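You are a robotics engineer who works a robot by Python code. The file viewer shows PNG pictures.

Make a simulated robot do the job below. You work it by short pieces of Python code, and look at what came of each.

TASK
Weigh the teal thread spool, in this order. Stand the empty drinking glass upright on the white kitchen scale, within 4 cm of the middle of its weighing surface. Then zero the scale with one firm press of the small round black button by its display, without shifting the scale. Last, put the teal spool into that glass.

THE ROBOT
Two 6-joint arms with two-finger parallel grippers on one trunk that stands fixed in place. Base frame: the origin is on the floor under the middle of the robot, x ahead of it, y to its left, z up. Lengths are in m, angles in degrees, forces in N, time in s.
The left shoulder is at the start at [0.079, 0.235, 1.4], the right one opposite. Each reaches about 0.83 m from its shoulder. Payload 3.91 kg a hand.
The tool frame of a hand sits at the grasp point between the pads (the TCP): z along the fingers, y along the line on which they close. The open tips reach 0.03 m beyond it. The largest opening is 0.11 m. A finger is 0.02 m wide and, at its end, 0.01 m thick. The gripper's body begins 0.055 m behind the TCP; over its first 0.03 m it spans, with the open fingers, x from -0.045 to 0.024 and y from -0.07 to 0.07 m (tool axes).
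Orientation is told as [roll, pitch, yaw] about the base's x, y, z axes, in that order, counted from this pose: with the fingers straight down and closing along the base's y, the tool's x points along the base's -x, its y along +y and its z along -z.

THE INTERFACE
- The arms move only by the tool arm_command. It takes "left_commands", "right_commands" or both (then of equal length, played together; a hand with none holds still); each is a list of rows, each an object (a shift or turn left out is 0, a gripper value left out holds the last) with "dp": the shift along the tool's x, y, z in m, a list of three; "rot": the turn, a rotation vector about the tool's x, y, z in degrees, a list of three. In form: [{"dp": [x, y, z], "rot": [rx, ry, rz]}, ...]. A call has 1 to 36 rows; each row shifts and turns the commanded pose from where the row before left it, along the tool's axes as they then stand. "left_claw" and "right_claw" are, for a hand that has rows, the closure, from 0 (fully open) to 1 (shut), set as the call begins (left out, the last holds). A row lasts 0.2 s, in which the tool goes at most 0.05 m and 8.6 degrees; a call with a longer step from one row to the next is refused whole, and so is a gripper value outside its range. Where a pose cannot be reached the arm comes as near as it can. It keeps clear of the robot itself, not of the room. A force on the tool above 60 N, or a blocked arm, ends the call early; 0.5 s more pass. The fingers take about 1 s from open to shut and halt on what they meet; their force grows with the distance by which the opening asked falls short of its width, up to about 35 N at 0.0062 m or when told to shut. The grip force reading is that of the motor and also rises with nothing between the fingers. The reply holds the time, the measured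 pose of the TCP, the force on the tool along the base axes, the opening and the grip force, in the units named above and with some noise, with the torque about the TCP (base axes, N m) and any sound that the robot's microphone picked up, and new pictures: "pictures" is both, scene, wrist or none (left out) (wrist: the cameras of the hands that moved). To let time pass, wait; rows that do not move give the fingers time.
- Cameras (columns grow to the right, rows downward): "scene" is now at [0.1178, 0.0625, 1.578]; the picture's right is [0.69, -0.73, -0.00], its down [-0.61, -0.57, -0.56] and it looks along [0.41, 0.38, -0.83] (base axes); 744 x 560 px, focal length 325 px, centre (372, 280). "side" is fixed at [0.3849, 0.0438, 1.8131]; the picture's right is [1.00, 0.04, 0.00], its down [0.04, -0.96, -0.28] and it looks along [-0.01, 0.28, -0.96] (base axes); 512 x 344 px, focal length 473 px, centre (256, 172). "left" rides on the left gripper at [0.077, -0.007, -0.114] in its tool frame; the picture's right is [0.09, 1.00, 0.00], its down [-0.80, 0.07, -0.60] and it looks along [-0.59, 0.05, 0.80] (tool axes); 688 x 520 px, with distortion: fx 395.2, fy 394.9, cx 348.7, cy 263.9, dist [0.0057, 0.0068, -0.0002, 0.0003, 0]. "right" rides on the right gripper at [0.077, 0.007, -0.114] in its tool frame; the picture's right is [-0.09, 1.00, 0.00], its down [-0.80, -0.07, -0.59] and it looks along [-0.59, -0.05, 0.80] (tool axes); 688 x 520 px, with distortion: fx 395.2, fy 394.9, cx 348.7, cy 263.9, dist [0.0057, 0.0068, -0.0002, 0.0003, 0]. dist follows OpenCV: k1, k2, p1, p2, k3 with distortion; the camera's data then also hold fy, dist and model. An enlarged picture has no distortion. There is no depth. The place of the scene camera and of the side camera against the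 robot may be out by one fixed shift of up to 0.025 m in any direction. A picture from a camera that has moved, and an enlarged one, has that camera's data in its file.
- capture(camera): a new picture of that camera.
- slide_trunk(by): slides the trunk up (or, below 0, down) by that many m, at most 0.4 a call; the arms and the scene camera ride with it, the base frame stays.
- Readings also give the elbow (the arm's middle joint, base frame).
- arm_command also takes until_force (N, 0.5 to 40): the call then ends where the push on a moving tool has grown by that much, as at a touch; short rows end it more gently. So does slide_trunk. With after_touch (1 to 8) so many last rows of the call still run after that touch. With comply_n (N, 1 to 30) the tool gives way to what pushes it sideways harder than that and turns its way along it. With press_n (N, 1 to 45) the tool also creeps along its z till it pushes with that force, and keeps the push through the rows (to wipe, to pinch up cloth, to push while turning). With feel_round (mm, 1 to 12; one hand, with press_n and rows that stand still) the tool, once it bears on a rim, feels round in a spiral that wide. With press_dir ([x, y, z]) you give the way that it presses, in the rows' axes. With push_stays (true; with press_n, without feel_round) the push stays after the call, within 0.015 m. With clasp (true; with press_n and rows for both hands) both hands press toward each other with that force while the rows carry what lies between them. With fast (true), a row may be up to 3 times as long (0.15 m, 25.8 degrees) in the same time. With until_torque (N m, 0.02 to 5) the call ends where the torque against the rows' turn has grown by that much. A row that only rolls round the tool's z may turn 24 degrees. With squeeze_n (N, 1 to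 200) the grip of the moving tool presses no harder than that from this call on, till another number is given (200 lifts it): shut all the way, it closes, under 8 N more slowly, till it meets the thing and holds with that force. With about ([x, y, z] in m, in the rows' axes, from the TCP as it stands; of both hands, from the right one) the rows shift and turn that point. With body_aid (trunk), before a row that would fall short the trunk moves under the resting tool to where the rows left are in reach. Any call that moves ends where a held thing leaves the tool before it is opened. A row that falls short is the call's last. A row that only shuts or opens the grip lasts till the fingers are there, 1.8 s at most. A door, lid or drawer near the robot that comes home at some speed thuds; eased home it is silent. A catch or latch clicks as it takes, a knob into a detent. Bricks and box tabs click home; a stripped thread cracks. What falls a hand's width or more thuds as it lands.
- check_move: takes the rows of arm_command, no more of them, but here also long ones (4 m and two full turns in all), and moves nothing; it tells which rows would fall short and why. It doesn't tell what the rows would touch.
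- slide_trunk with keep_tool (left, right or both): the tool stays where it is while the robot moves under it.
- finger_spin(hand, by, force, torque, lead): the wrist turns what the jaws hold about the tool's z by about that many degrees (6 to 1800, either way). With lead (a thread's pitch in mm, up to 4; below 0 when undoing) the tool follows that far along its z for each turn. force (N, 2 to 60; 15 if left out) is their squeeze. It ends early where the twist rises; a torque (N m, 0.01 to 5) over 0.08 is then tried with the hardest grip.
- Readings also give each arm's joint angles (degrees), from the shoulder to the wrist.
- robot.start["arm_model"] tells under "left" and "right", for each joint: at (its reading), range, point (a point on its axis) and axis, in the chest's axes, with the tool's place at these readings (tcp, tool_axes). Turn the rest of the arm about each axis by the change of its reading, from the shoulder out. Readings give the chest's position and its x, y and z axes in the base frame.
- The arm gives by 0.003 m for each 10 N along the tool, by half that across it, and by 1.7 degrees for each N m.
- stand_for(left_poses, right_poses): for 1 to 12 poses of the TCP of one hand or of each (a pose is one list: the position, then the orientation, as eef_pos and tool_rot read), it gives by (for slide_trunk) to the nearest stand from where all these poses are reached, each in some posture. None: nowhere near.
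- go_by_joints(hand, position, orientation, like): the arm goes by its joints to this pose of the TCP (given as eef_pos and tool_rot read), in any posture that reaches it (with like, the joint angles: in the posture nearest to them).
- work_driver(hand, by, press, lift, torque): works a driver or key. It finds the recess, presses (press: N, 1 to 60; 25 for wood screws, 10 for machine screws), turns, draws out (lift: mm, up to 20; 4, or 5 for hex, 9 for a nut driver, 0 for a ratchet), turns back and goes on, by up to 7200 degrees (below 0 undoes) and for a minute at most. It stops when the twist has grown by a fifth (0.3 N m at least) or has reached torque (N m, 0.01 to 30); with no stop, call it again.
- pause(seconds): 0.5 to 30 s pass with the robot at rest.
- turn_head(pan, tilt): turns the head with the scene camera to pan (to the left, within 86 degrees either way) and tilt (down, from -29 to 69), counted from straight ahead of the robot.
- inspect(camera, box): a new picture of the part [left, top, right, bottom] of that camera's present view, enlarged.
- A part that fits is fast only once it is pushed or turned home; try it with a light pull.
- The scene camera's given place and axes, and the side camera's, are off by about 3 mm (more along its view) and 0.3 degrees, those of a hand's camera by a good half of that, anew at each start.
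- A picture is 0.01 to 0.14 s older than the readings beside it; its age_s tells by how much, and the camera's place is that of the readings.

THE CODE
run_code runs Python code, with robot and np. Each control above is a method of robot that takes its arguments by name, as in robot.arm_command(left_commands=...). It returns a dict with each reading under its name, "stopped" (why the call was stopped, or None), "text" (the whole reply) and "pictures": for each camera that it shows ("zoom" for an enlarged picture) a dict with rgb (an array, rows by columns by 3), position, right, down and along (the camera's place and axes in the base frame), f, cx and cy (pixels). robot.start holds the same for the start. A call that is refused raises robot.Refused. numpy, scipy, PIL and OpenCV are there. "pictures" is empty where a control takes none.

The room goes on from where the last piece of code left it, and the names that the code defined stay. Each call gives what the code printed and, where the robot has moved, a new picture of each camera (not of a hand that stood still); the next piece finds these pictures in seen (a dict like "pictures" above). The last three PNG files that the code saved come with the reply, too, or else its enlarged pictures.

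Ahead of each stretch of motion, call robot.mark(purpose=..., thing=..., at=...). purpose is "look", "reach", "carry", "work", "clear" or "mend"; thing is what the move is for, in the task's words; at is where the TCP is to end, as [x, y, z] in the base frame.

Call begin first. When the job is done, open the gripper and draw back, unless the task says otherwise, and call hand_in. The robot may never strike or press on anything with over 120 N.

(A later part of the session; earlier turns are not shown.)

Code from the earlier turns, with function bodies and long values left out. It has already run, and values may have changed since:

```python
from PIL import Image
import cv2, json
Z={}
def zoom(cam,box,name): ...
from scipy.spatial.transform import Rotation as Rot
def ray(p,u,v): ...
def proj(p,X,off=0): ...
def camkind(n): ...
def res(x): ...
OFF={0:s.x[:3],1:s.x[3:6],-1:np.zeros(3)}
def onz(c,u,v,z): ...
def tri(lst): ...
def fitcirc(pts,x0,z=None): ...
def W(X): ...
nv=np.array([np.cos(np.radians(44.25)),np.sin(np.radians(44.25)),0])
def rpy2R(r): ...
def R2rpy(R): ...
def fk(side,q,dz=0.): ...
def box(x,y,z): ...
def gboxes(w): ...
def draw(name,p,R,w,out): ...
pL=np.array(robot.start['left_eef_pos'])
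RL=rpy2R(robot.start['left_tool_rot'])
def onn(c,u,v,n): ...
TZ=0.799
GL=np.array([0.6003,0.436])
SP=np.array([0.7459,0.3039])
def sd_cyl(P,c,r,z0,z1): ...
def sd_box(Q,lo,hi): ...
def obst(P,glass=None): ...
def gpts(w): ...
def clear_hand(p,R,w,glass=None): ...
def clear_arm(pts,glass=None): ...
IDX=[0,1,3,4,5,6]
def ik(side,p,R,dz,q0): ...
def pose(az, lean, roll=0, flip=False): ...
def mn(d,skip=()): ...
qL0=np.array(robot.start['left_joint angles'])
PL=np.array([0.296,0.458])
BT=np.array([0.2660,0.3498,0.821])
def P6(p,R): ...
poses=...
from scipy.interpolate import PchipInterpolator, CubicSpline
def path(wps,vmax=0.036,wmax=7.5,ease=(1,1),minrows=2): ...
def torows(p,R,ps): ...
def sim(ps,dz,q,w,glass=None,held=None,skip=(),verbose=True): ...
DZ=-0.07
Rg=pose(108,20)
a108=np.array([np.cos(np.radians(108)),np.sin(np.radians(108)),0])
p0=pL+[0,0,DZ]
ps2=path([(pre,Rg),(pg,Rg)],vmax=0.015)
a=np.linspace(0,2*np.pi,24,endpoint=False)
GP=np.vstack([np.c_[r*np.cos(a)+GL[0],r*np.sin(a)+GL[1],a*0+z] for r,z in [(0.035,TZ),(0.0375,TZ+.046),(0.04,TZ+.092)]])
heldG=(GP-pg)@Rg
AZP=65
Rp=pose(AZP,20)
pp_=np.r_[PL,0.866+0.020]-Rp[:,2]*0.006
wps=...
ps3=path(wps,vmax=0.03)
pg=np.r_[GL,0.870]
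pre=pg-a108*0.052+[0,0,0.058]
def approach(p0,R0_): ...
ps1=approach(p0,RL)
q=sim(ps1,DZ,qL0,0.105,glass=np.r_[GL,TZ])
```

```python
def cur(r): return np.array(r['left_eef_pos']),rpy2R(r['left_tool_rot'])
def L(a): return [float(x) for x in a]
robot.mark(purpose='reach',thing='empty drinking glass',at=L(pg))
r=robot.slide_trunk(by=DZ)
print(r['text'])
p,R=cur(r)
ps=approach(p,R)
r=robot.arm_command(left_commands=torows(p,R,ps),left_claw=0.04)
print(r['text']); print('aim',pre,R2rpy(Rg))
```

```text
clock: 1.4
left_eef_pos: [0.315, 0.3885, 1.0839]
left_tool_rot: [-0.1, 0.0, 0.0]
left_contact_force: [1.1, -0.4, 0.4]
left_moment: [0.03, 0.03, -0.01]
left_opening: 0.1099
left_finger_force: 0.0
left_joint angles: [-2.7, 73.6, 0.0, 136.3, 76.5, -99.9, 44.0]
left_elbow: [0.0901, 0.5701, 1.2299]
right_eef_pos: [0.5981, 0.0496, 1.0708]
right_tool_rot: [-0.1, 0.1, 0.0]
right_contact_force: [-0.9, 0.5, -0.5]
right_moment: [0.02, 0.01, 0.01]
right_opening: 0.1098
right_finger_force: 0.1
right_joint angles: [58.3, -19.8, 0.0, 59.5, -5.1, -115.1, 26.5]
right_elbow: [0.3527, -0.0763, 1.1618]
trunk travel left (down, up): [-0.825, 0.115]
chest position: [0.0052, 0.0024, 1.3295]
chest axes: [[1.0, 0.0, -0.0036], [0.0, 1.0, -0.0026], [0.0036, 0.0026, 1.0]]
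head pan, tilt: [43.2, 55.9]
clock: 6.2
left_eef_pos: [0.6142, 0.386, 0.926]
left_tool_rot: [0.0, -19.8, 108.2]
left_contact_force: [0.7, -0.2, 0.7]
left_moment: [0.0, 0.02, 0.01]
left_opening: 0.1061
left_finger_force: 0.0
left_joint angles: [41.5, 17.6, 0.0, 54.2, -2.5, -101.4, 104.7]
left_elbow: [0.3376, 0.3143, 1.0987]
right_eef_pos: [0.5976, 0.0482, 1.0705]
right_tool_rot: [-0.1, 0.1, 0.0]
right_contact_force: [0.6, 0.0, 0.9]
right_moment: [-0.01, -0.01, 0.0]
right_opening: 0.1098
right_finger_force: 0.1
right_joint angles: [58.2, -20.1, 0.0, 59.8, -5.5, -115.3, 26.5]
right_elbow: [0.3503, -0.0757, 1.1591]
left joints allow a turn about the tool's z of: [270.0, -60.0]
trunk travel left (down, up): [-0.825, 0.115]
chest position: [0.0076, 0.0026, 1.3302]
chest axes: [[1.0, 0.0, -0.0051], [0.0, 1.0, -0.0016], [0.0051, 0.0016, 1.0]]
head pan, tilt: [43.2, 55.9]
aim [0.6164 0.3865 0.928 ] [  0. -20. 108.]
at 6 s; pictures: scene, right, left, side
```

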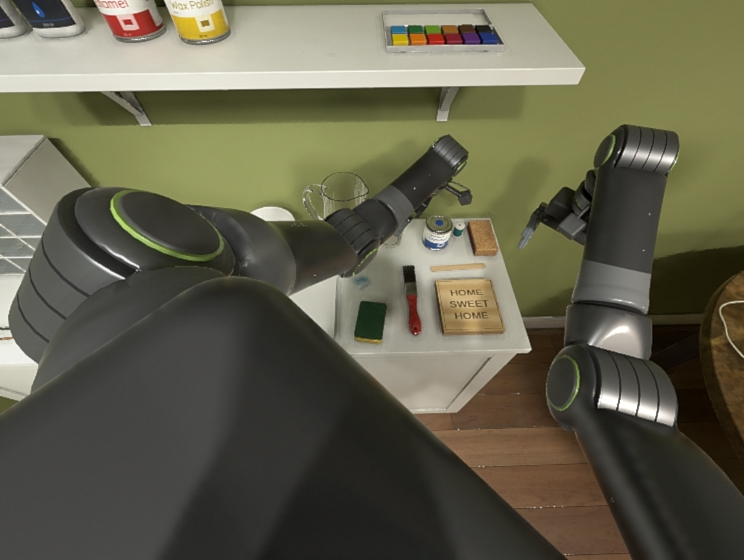

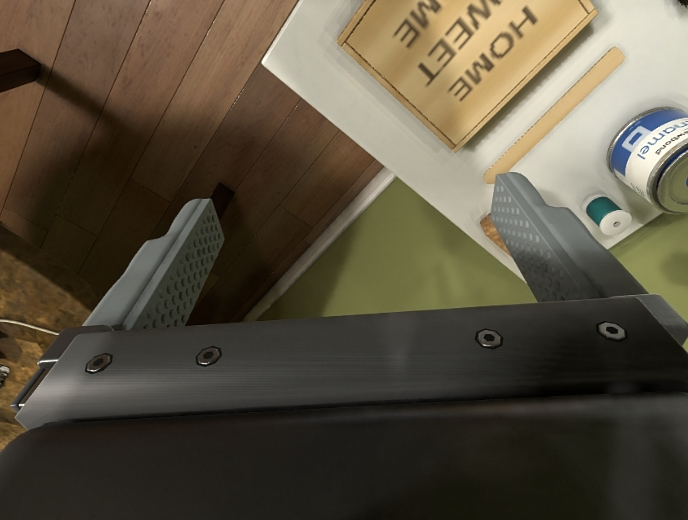

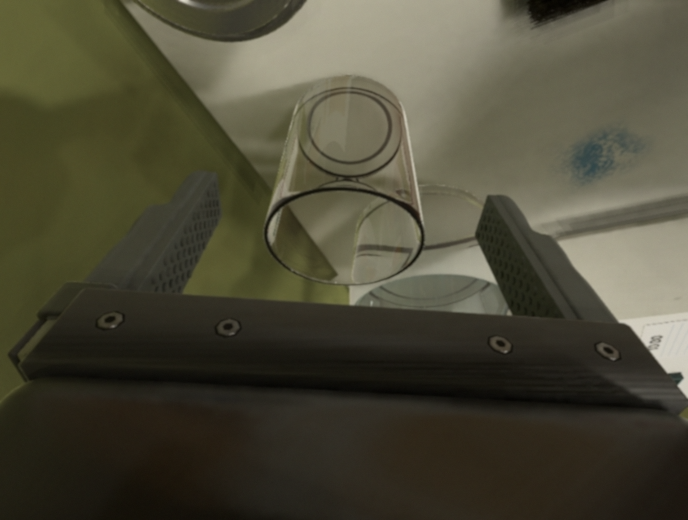

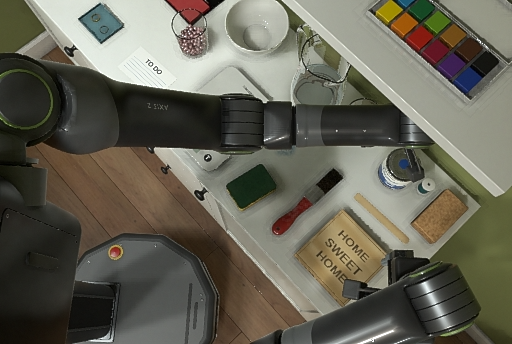

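```python
Z['left1']=seen['left']; Z['right1']=seen['right']; Z['scene1']=seen['scene']; Z['side1']=seen['side']
def circ(c,rad,z,n=60):
    a=np.linspace(0,2*np.pi,n); return np.c_[c[0]+rad*np.cos(a),c[1]+rad*np.sin(a),a*0+z]
def overlay(name,curves,out,k=2):
    P=Z[name]; im=cv2.resize(P['rgb'],None,fx=k,fy=k,interpolation=cv2.INTER_CUBIC); off=OFF[camkind(name)]
    for C in curves:
        for X in C:
            u=proj(P,X,off)*k
            if np.abs(u).max()<1e4: cv2.circle(im,(int(u[0]),int(u[1])),1,(255,40,40),-1)
    Image.fromarray(im).save(out)
zoom('left',[230,50,470,300],'l_g1')
overlay('l_g1',[circ(GL,.04,.891),circ(GL,.035,TZ)],'o1.png')
zoom('right',[540,130,688,280],'r_sp1')
overlay('r_sp1',[circ(SP,.0146,.841),circ(SP,.0146,TZ),circ((0.685,0.3362),.0375,.871)],'o2.png')
```

```text
l_g1 (516, 688, 3) {'position': array([0.6553, 0.2834, 1.0086]), 'right': array([-0.9218, -0.3866, -0.0282]), 'down': array([-0.2356,  0.5011,  0.8327]), 'along': array([-0.3079,  0.7742, -0.553 ]), 'f': 816.8, 'cx': 341.3, 'cy': 441.3, 'age_s': 0.121}
r_sp1 (516, 688, 3) {'position': array([0.5212, 0.0567, 1.1859]), 'right': array([ 0.0884,  0.9961, -0.0004]), 'down': array([ 0.8027, -0.071 ,  0.5921]), 'along': array([ 0.5898, -0.0528, -0.8059]), 'f': 1362.5, 'cx': -523.6, 'cy': 460.4, 'age_s': 0.096}
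at 6 s; pictures: o1.png, r_sp1.png, o2.png
```

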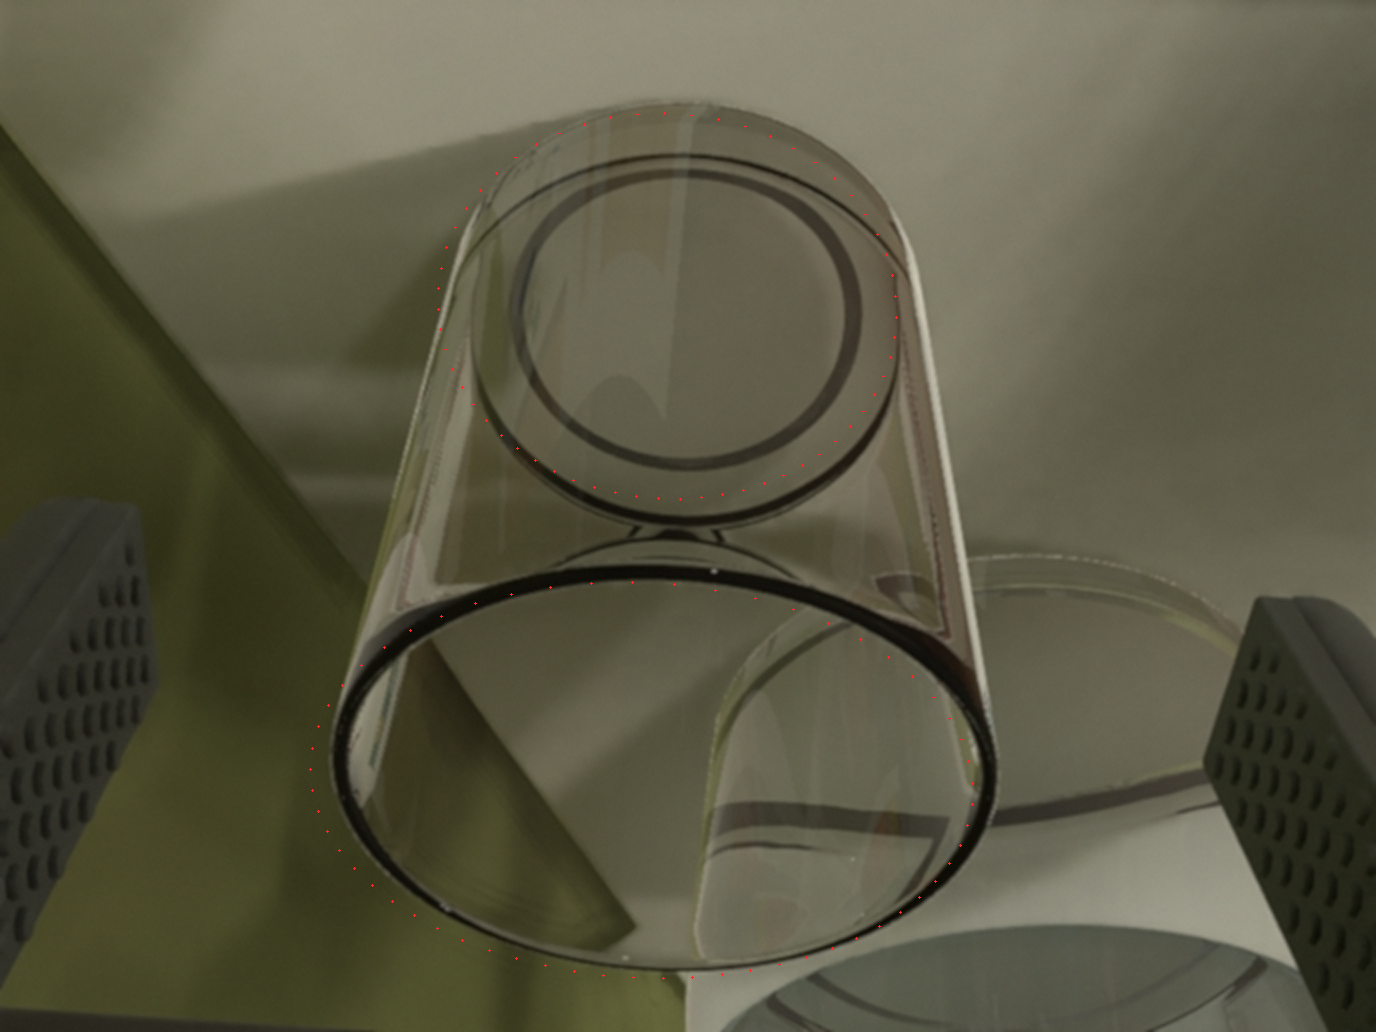

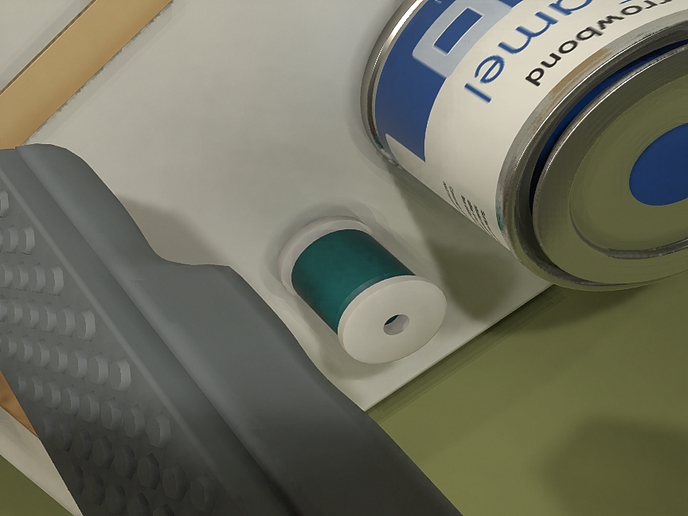

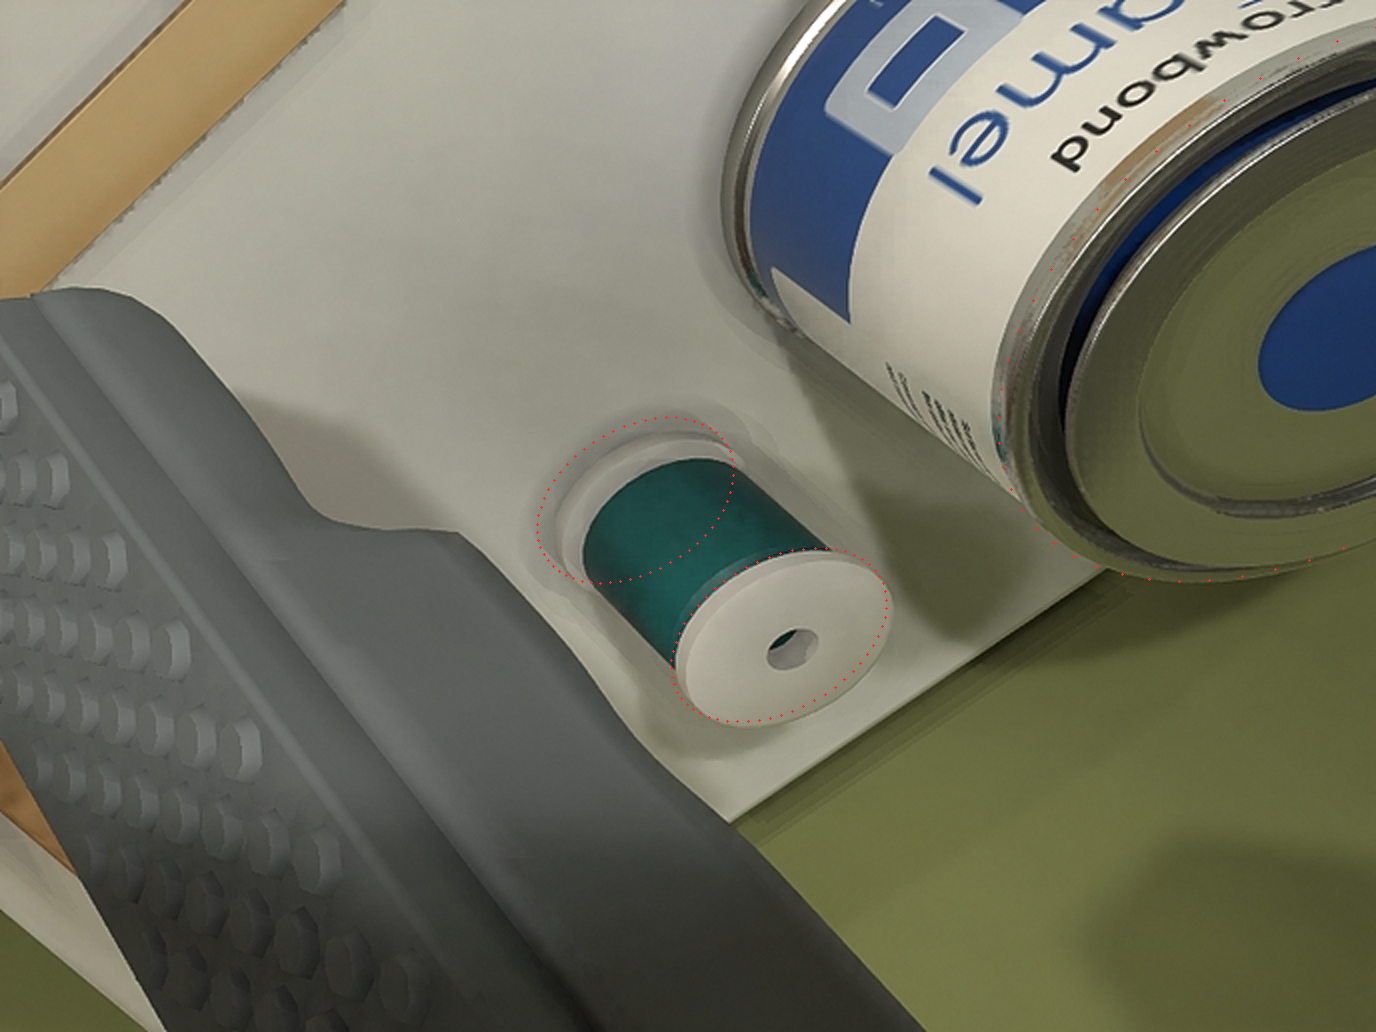

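```python
p,R=cur(r)
for y in (-.053,.053): print(proj(Z['l_g1'],p+R@np.array([.01,y,.03]))*2)
pg2=pg+np.array([-0.0008,-0.0004,0])
ps=path([(p,R),(pg2,Rg)],vmax=0.016)
r=robot.arm_command(left_commands=torows(p,R,ps))
print(r['stopped'],r['left_eef_pos'],r['left_contact_force'])
if r['stopped'] is None and np.linalg.norm(r['left_contact_force'])<4:
    r=robot.arm_command(left_commands=[{}],left_claw=1.0,squeeze_n=18)
print(r['text'])
```

```text
[134.1591 486.295 ]
[1240.9311  573.2236]
None [0.6, 0.4372, 0.8705] [0.0, 0.0, 0.1]
clock: 10.5
left_eef_pos: [0.5995, 0.4376, 0.8719]
left_tool_rot: [0.2, -20.2, 107.7]
left_contact_force: [-0.4, -0.2, 2.7]
left_mean force: [0.06, 0.13, 0.19]
left_moment: [0.01, -0.01, 0.01]
left_opening: 0.0781
left_finger_force: 17.9
left_joint angles: [40.0, 20.8, 0.0, 43.7, -0.5, -89.4, 102.7]
left_elbow: [0.329, 0.3357, 1.0931]
right_eef_pos: [0.5975, 0.0482, 1.0704]
right_tool_rot: [-0.1, 0.1, 0.0]
right_contact_force: [-0.2, 0.4, 0.1]
right_mean force: [0.04, 0.06, -0.17]
right_moment: [-0.01, -0.02, -0.03]
right_opening: 0.1098
right_finger_force: 0.0
right_joint angles: [58.2, -20.0, 0.0, 59.7, -5.4, -115.2, 26.5]
right_elbow: [0.3518, -0.0743, 1.1587]
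left joints allow a turn about the tool's z of: [270.0, -70.0]
trunk travel left (down, up): [-0.825, 0.115]
chest position: [0.0073, 0.0026, 1.3302]
chest axes: [[1.0, 0.0, -0.0049], [0.0, 1.0, -0.0017], [0.0049, 0.0017, 1.0]]
head pan, tilt: [43.2, 55.9]
at 11 s; pictures: scene, left, side
```

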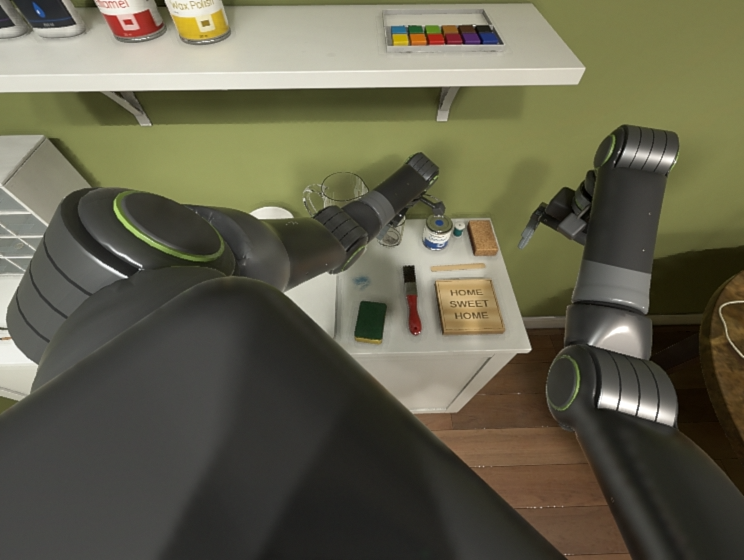

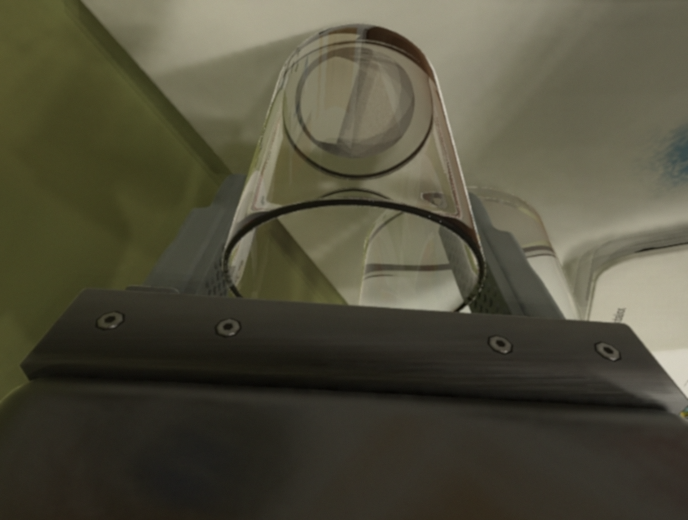

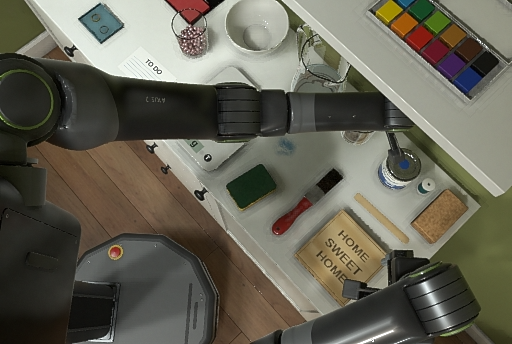

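```python
Z['left2']=seen['left']
p,R=cur(r); qn=np.array(r['left_joint angles'])
pgrasp,Rgrasp=p.copy(),R.copy()
heldG=(GP-p)@R
AZP=62
Rp=pose(AZP,20); pplace=np.r_[PL,0.8705+0.020]
wps=[(p,R),(p+[0,-0.003,0.022],Rg),(np.array([0.565,0.378,0.92]),pose(92,20)),(np.array([0.47,0.365,0.935]),pose(74,20)),(np.array([0.355,0.415,0.932]),pose(64,20)),(pplace+[0,0,0.013],Rp)]
ps=path(wps,vmax=0.03)
sim(ps,DZ,qn,0.078,held=heldG)
rows=torows(p,R,ps)
c=robot.check_move(left_commands=rows)['text'];print(c)
if 'every row is in reach' in c:
    robot.mark(purpose='carry',thing='empty drinking glass',at=L(pplace))
    r=robot.arm_command(left_commands=rows)
    print(r['text'])
```

```text
0 [0.6   0.437 0.883] q[ 40.  21.  46.  -0. -92. 103.] e0.000 hand('jug', 0.0227) arm('bracket', 0.0421) held('table', 0.0109)
1 [0.597 0.427 0.901] q[ 38.  21.  53.  -0. -96. 102.] e0.000 hand('jug', 0.029) arm('bracket', 0.0356) held('jug', 0.0279)
2 [0.586 0.403 0.911] q[  34.   19.   63.   -2. -101.   97.] e0.000 hand('spout', 0.0367) arm('bracket', 0.0504) held('jug', 0.0376)
3 [0.57  0.381 0.918] q[  30.   17.   73.   -4. -104.   92.] e0.000 hand('tin', 0.0465) arm('bracket', 0.0688) held('table', 0.0461)
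4 [0.546 0.373 0.925] q[  25.   16.   83.   -4. -107.   85.] e0.000 hand('spout', 0.052) arm('bracket', 0.0844) held('jug', 0.0465)
5 [0.518 0.368 0.931] q[  20.   16.   92.   -4. -109.   80.] e0.000 hand('jug', 0.0562) arm('bracket', 0.0998) held('jug', 0.0452)
6 [0.49  0.366 0.934] q[  16.   16.  100.   -4. -111.   75.] e0.000 hand('jug', 0.0617) arm('bracket', 0.1152) held('jug', 0.0481)
7 [0.461 0.366 0.935] q[  11.   16.  106.   -3. -112.   72.] e0.000 hand('jug', 0.0687) arm('bracket', 0.1306) held('sponge', 0.0396)
8 [0.433 0.372 0.935] q[   6.   18.  112.   -1. -111.   70.] e0.000 hand('jug', 0.0716) arm('scale', 0.135) held('sponge', 0.0302)
9 [0.407 0.384 0.934] q[   2.   21.  116.    3. -110.   70.] e0.000 hand('jug', 0.0725) arm('scale', 0.1406) held('sponge', 0.027)
10 [0.382 0.399 0.933] q[  -3.   26.  119.    8. -108.   71.] e0.000 hand('jug', 0.0748) arm('shelf', 0.1471) held('sponge', 0.0289)
11 [0.358 0.413 0.932] q[  -8.   30.  122.   12. -105.   73.] e0.000 hand('jug', 0.0794) arm('shelf', 0.1518) held('scale', 0.0401)
12 [0.334 0.428 0.927] q[ -13.   35.  124.   16. -101.   75.] e0.000 hand('scale', 0.0762) arm('shelf', 0.1599) held('scale', 0.0348)
13 [0.314 0.443 0.916] q[-17.  38. 123.  18. -95.  76.] e0.000 hand('scale', 0.0655) arm('jug', 0.1649) held('scale', 0.0241)
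14 [0.302 0.453 0.908] q[-20.  40. 122.  19. -91.  76.] e0.000 hand('scale', 0.0572) arm('jug', 0.1676) held('scale', 0.0157)
15 [0.296 0.458 0.904] q[-22.  41. 122.  19. -89.  77.] e0.000 hand('jar', 0.0519) arm('jar', 0.1632) held('scale', 0.0114)
every row is in reach
clock: 14.9
left_eef_pos: [0.2966, 0.4567, 0.9045]
left_tool_rot: [-0.1, -20.1, 62.4]
left_contact_force: [0.0, -0.2, -3.1]
left_moment: [-0.02, -0.02, -0.02]
left_opening: 0.0781
left_finger_force: 17.3
left_joint angles: [-21.4, 40.7, 0.0, 121.8, 18.9, -89.1, 76.9]
left_elbow: [-0.0233, 0.4589, 1.0787]
right_eef_pos: [0.5975, 0.0483, 1.0704]
right_tool_rot: [-0.1, 0.1, 0.0]
right_contact_force: [0.3, -0.5, 0.1]
right_moment: [-0.01, 0.0, 0.04]
right_opening: 0.1098
right_finger_force: 0.1
right_joint angles: [58.4, -19.8, 0.0, 59.2, -5.1, -114.9, 26.5]
right_elbow: [0.352, -0.0748, 1.1593]
left joints allow a turn about the tool's z of: [240.0, -90.0]
trunk travel left (down, up): [-0.825, 0.115]
chest position: [0.0035, 0.0037, 1.3299]
chest axes: [[1.0, 0.0, -0.0034], [0.0, 1.0, -0.0025], [0.0034, 0.0025, 1.0]]
head pan, tilt: [43.2, 55.9]
at 15 s; pictures: scene, left, side
```

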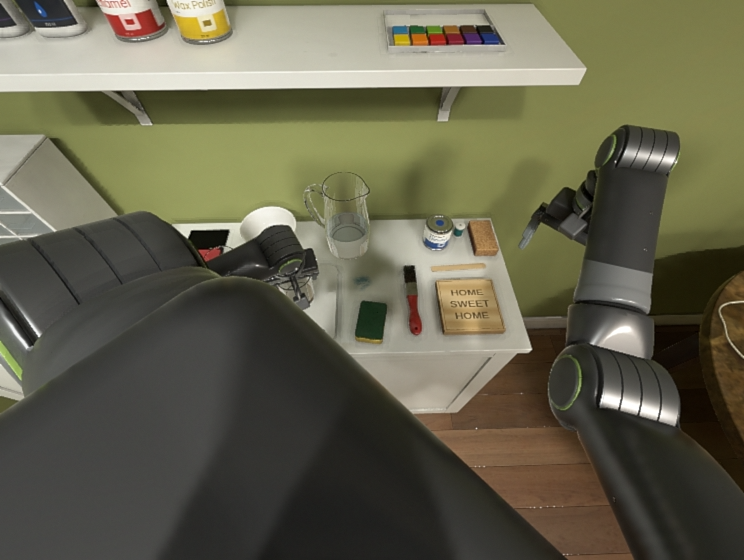

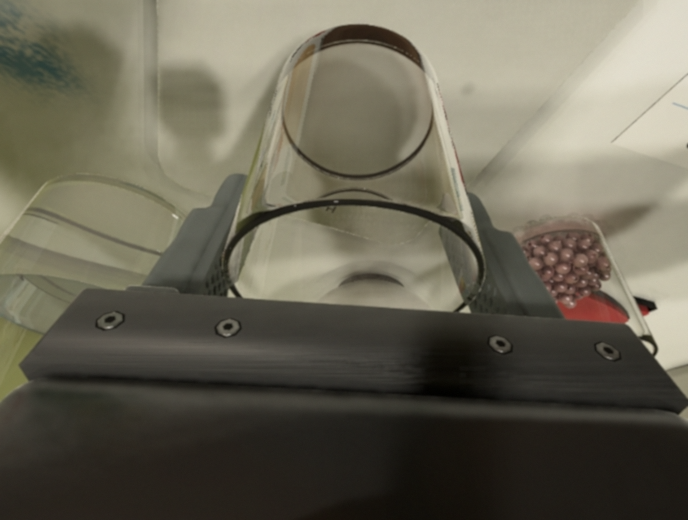

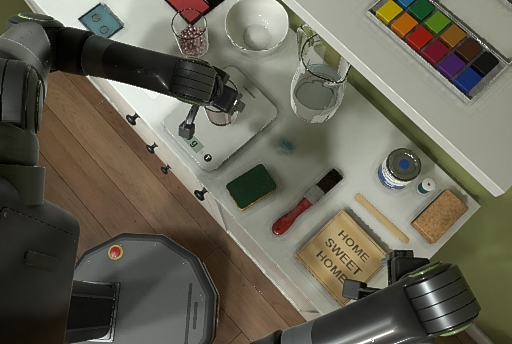

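```python
p,R=cur(r)
rows=[{'dp':L(R.T@np.array([0,0,-d]))} for d in [0.004,0.004,0.003]+[0.002]*6]
r=robot.arm_command(left_commands=rows,until_force=3.0)
print(r['text'])
zoom('side',[150,60,290,180],'s_sc2')
```

```text
clock: 16.6
left_eef_pos: [0.2958, 0.4574, 0.8913]
left_tool_rot: [0.1, -19.9, 61.8]
left_contact_force: [0.1, -0.3, -2.5]
left_moment: [-0.02, -0.02, -0.01]
left_opening: 0.0781
left_finger_force: 17.3
left_joint angles: [-21.4, 38.9, 0.0, 119.8, 17.5, -87.5, 75.0]
left_elbow: [-0.0241, 0.4504, 1.0741]
right_eef_pos: [0.5975, 0.0486, 1.0705]
right_tool_rot: [-0.1, 0.1, 0.0]
right_contact_force: [0.2, -0.2, 0.7]
right_moment: [0.02, 0.0, 0.02]
right_opening: 0.1098
right_finger_force: 0.0
right_joint angles: [58.4, -19.8, 0.0, 59.2, -5.1, -114.9, 26.5]
right_elbow: [0.352, -0.0748, 1.1593]
left joints allow a turn about the tool's z of: [240.0, -90.0]
trunk travel left (down, up): [-0.825, 0.115]
chest position: [0.0035, 0.0039, 1.3299]
chest axes: [[1.0, 0.0, -0.0033], [0.0, 1.0, -0.0026], [0.0033, 0.0026, 1.0]]
head pan, tilt: [43.2, 55.9]
stopped in row 6 (left hand): the force on the tool changed by as much as was asked; the commanded pose now lies on the row's line, as far along as the tool got
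s_sc2 (344, 512, 3) {'position': array([0.3849, 0.0438, 1.8131]), 'right': array([0.999 , 0.0442, 0.    ]), 'down': array([ 0.0424, -0.9597, -0.2777]), 'along': array([-0.0123,  0.2774, -0.9607]), 'f': 1354.7, 'cx': 359.2, 'cy': 321.1, 'age_s': 0.114}
at 17 s; pictures: scene, left, side, s_sc2.png
```

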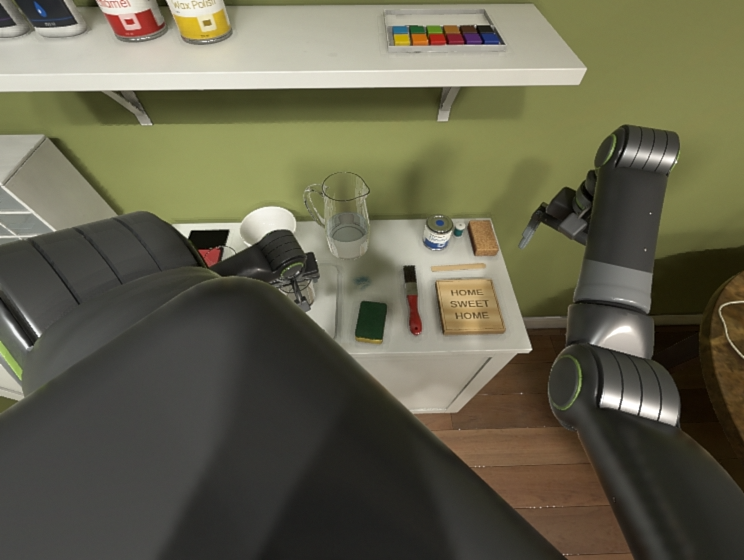

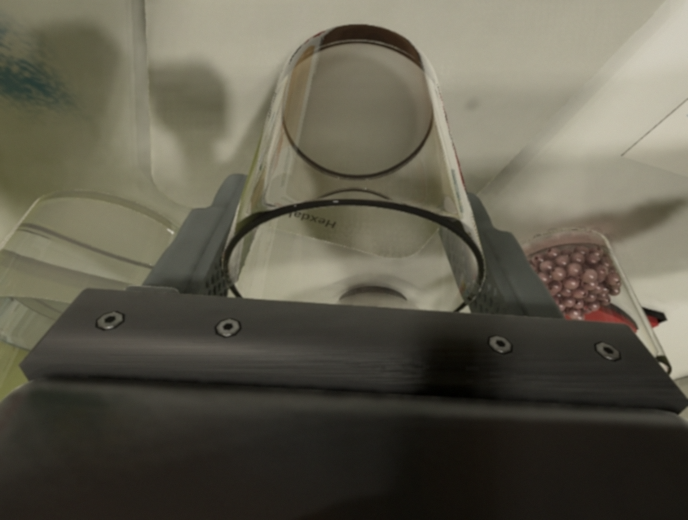

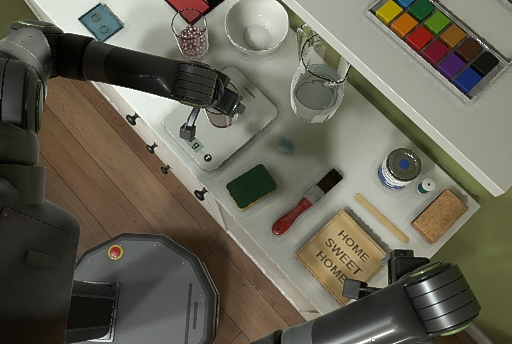

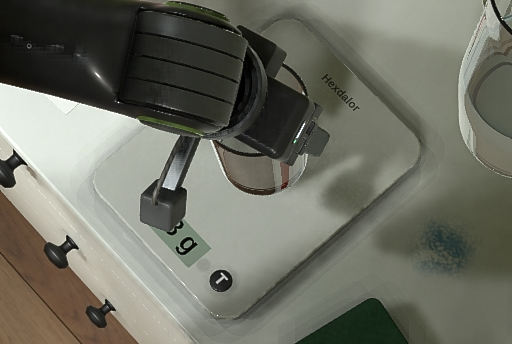

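```python
p,R=cur(r); qn=np.array(r['left_joint angles'])
GS=np.r_[p[:2]+(Rp@Rgrasp.T@np.r_[GL-pgrasp[:2],0])[:2],0.819]; print('glass on scale',GS)
aP=np.array([np.cos(np.radians(AZP)),np.sin(np.radians(AZP)),0])
Rb=pose(55,0)
pb1=np.array([0.262,0.378,0.905]); Rb1=pose(59,9)
pb2=BT+[0,0,0.03+0.022]
psB=path([(p,R),(p-aP*0.04+[0,0,0.009],pose(61,16)),(pb1,Rb1)],vmax=0.028,ease=(1,0))
q=sim(psB,DZ,qn,0.11,glass=GS)
psC=path([(pb1,Rb1),(np.array([0.2655,0.353,0.89]),pose(56,2)),(pb2,Rb)],vmax=0.011,ease=(0,1))
q=sim(psC,DZ,q,np.linspace(0.1,0,len(psC))*0.5,glass=GS)
c=robot.check_move(left_commands=torows(p,R,psB+psC))['text'];print(c)
if 'every row is in reach' in c:
    robot.mark(purpose='clear',thing='empty drinking glass',at=L(pb1))
    r=robot.arm_command(left_commands=[{}],left_claw=0.0,squeeze_n=200)
    print(r['left_opening'],r['left_contact_force'])
    if r['left_opening']>0.1:
        r=robot.arm_command(left_commands=torows(p,R,psB))
        print(r['stopped'],r['left_eef_pos'],r['left_contact_force'])
        robot.mark(purpose='reach',thing='small round black button of the scale',at=L(pb2))
        r=robot.arm_command(left_commands=torows(*cur(r),psC),left_claw=1.0)
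        print(r['text'])
        zoom('side',[150,60,290,180],'s_sc3')
```

```text
glass on scale [0.2952 0.4557 0.819 ]
0 [0.29  0.449 0.894] q[-22.  38. 122.  18. -89.  75.] e0.000 hand('glass', 0.0141) arm('glass', 0.1139)
1 [0.281 0.43  0.899] q[-23.  37. 125.  18. -92.  75.] e0.000 hand('glass', 0.0157) arm('glass', 0.1242)
2 [0.27  0.405 0.903] q[-23.  34. 128.  20. -96.  74.] e0.000 hand('glass', 0.0253) arm('glass', 0.136)
3 [0.262 0.378 0.905] q[ -23.   31.  130.   22. -100.   72.] e0.000 hand('glass', 0.0417) arm('glass', 0.1456)
0 [0.263 0.369 0.902] q[ -22.   30.  129.   23. -101.   71.] e0.000 hand('glass', 0.0376) arm('glass', 0.1443)
1 [0.264 0.36  0.898] q[ -21.   29.  128.   24. -102.   69.] e0.000 hand('glass', 0.0449) arm('glass', 0.1409)
2 [0.265 0.353 0.891] q[ -20.   28.  127.   25. -102.   67.] e0.000 hand('scale', 0.0415) arm('glass', 0.1344)
3 [0.266 0.351 0.882] q[ -20.   27.  125.   26. -102.   66.] e0.000 hand('scale', 0.033) arm('glass', 0.1257)
4 [0.266 0.35  0.876] q[ -20.   26.  124.   26. -101.   65.] e0.000 hand('scale', 0.027) arm('glass', 0.1197)
5 [0.266 0.35  0.873] q[ -20.   26.  123.   26. -100.   64.] e0.000 hand('scale', 0.024) arm('glass', 0.1167)
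every row is in reach
0.1102 [0.4, 1.0, -0.2]
None [0.2621, 0.3774, 0.9042] [0.2, -0.1, 0.0]
clock: 20.2
left_eef_pos: [0.2651, 0.3477, 0.8722]
left_tool_rot: [0.2, 0.0, 55.2]
left_contact_force: [0.3, 0.6, -0.3]
left_moment: [0.0, -0.02, -0.01]
left_opening: 0.0
left_finger_force: 27.1
left_joint angles: [-19.7, 26.2, 0.0, 122.8, 25.9, -100.5, 64.5]
left_elbow: [-0.0193, 0.3873, 1.0282]
right_eef_pos: [0.5972, 0.0484, 1.0704]
right_tool_rot: [-0.1, 0.1, 0.0]
right_contact_force: [0.3, 0.5, 0.4]
right_moment: [-0.01, 0.01, -0.01]
right_opening: 0.1098
right_finger_force: 0.0
right_joint angles: [58.5, -19.8, 0.0, 59.0, -5.1, -114.9, 26.6]
right_elbow: [0.3526, -0.0779, 1.1567]
left joints allow a turn about the tool's z of: [230.0, -100.0]
trunk travel left (down, up): [-0.825, 0.115]
chest position: [0.0039, 0.0021, 1.3296]
chest axes: [[1.0, 0.0, -0.0031], [0.0, 1.0, -0.002], [0.0031, 0.002, 1.0]]
head pan, tilt: [43.2, 55.9]
s_sc3 (344, 512, 3) {'position': array([0.3849, 0.0438, 1.8131]), 'right': array([0.999 , 0.0442, 0.    ]), 'down': array([ 0.0424, -0.9597, -0.2777]), 'along': array([-0.0123,  0.2774, -0.9607]), 'f': 1354.7, 'cx': 359.2, 'cy': 321.1, 'age_s': 0.095}
at 20 s; pictures: scene, left, side, s_sc3.png
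```

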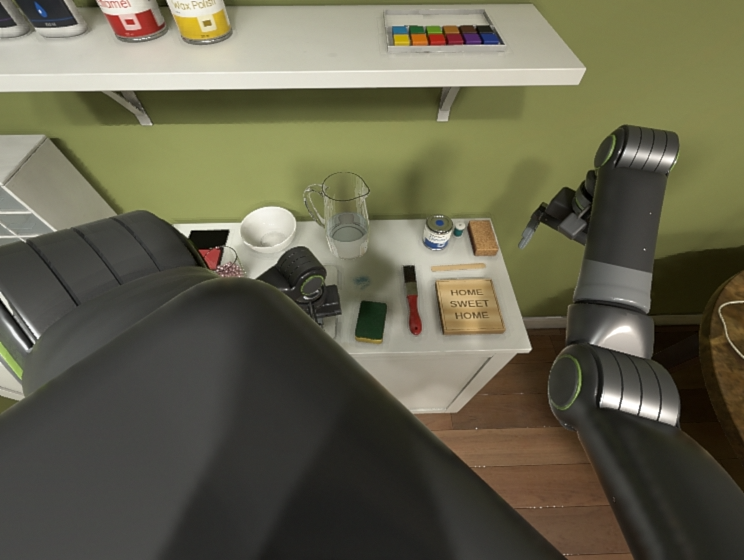

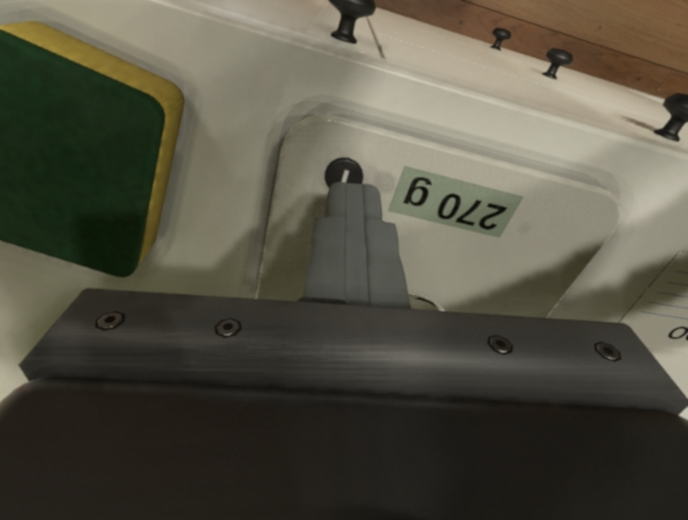

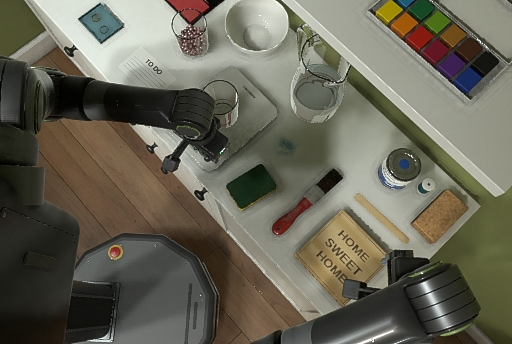

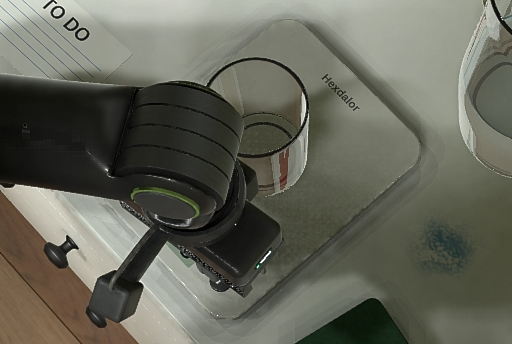

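```python
p,R=cur(r)
zoom('left',[280,130,420,235],'l_b')
tip=np.array([p+R@np.array([x,y,.03]) for x,y in [(.01,a) for a in np.linspace(-.01,.01,9)]])
under=np.array([np.r_[(p+R@np.array([x,y,.03]))[:2],0.821] for x,y in [(.01,a) for a in np.linspace(-.01,.01,9)]+[(a,b) for a in np.linspace(-.01,.01,9) for b in (-.01,.01)]])
overlay('l_b',[circ(BT,.009,BT[2]),tip,under],'o1.png')
```

```text
l_b (516, 688, 3) {'position': array([0.2277, 0.2836, 0.9877]), 'right': array([-0.8675,  0.4974,  0.0024]), 'down': array([0.4023, 0.6987, 0.5917]), 'along': array([ 0.2926,  0.5143, -0.8062]), 'f': 1941.8, 'cx': 337.5, 'cy': 657.8, 'age_s': 0.098}
at 20 s; pictures: l_b.png, o1.png
```

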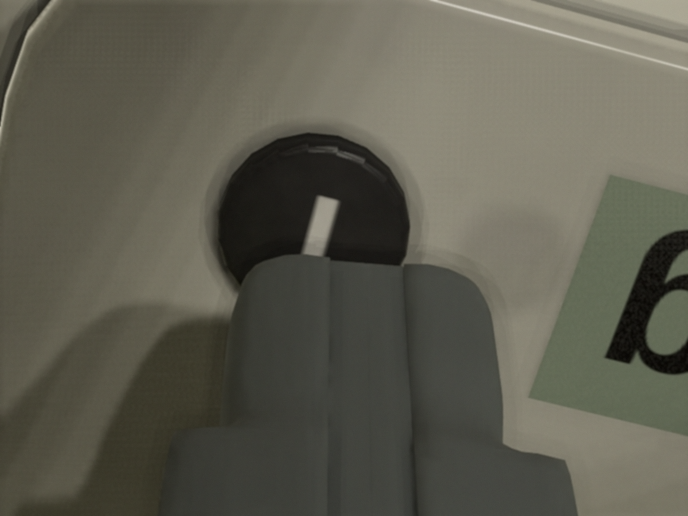

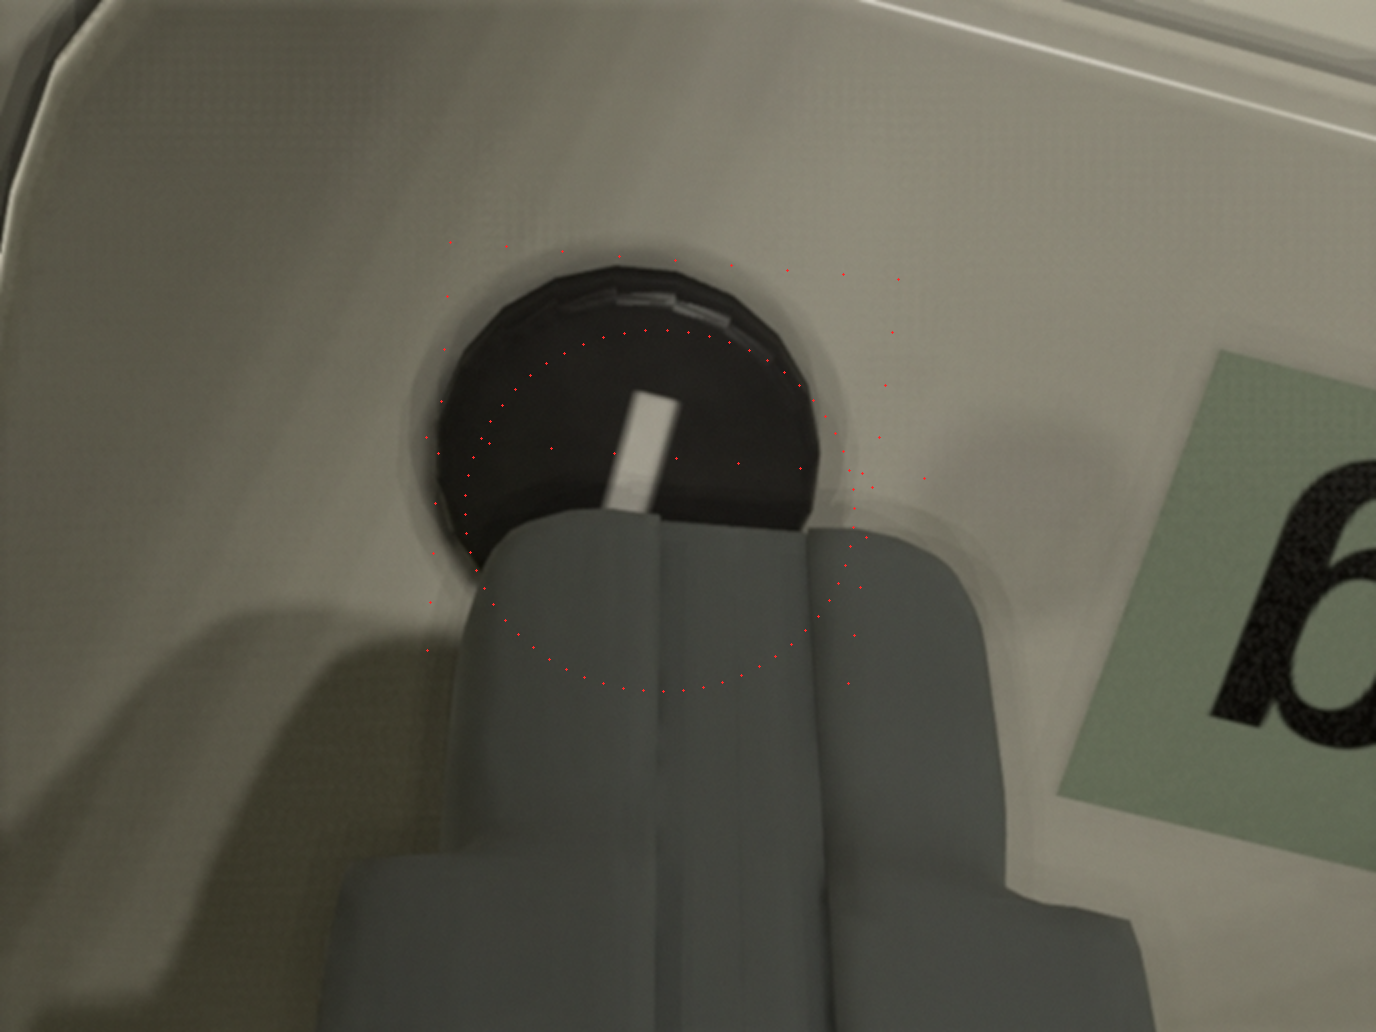

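```python
p,R=cur(r)
sh=R@np.array([0.0015,-0.003,0]); sh[2]=0
steps=[sh*0.5+[0,0,-0.006],sh*0.5+[0,0,-0.006],np.array([0,0,-0.004]),np.array([0,0,-0.002])]+[np.array([0,0,-0.001])]*12+[np.array([0,0,a]) for a in (0.005,0.010,0.012)]
robot.mark(purpose='work',thing='small round black button of the scale',at=L(np.r_[(p+sh)[:2],0.85]))
r=robot.arm_command(left_commands=[{'dp':L(R.T@s)} for s in steps],until_force=10,after_touch=3)
print(r['text'])
```

```text
clock: 24.9
left_eef_pos: [0.2676, 0.3468, 0.8748]
left_tool_rot: [0.2, -0.1, 55.2]
left_contact_force: [-0.9, 0.0, 0.2]
left_moment: [0.01, -0.01, 0.01]
left_opening: 0.0
left_finger_force: 27.0
left_joint angles: [-19.4, 25.7, 0.0, 123.2, 25.4, -101.2, 64.5]
left_elbow: [-0.0181, 0.3834, 1.0277]
right_eef_pos: [0.5972, 0.0484, 1.0705]
right_tool_rot: [-0.1, 0.1, 0.0]
right_contact_force: [0.2, 0.3, -0.4]
right_moment: [-0.03, 0.01, 0.02]
right_opening: 0.1098
right_finger_force: 0.1
right_joint angles: [58.5, -19.8, 0.0, 59.0, -5.1, -114.9, 26.6]
right_elbow: [0.3526, -0.0779, 1.1567]
left joints allow a turn about the tool's z of: [230.0, -100.0]
a touch in row 16; it went on from row 17
trunk travel left (down, up): [-0.825, 0.115]
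chest position: [0.0038, 0.0021, 1.3296]
chest axes: [[1.0, 0.0, -0.0031], [0.0, 1.0, -0.0019], [0.0031, 0.0019, 1.0]]
head pan, tilt: [43.2, 55.9]
heard: click
at 25 s; pictures: scene, side
```

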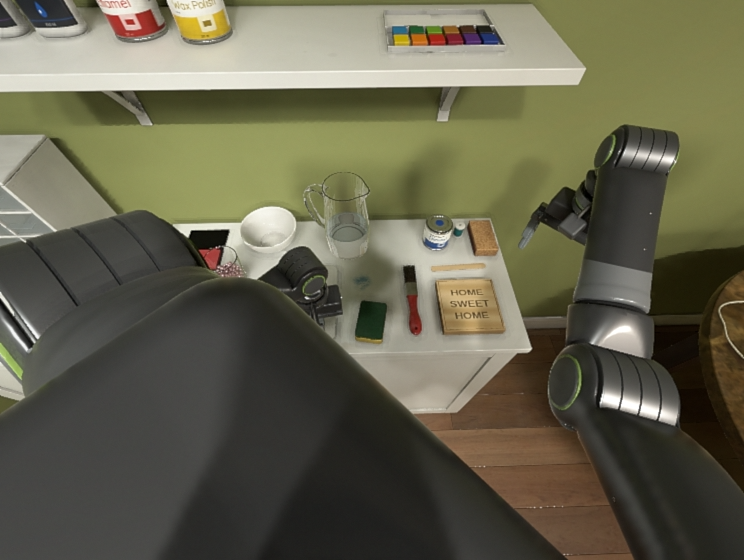

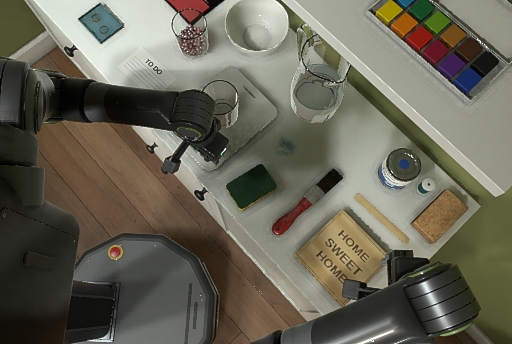

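```python
zoom('left',[230,70,650,330],'l_disp')
zoom('side',[370,140,490,230],'s_spool3')
zoom('scene',[410,200,510,275],'c_spool3')
```

```text
l_disp (516, 688, 3) {'position': array([0.2293, 0.28  , 0.9892]), 'right': array([-0.8674,  0.4977,  0.0017]), 'down': array([0.4013, 0.6973, 0.5939]), 'along': array([ 0.2944,  0.5158, -0.8045]), 'f': 650.4, 'cx': 195.2, 'cy': 362.7, 'age_s': 0.096}
s_spool3 (344, 512, 3) {'position': array([0.3849, 0.0438, 1.8131]), 'right': array([0.999 , 0.0442, 0.    ]), 'down': array([ 0.0424, -0.9597, -0.2777]), 'along': array([-0.0123,  0.2774, -0.9607]), 'f': 1806.3, 'cx': -409.1, 'cy': 122.3, 'age_s': 0.093}
c_spool3 (560, 744, 3) {'position': array([0.1168, 0.0613, 1.5076]), 'right': array([ 0.685 , -0.7286, -0.0007]), 'down': array([-0.605 , -0.5683, -0.5576]), 'along': array([ 0.4059,  0.3824, -0.8301]), 'f': 2420.5, 'cx': -282.7, 'cy': 596.2, 'age_s': 0.117}
at 25 s; pictures: l_disp.png, s_spool3.png, c_spool3.png
```

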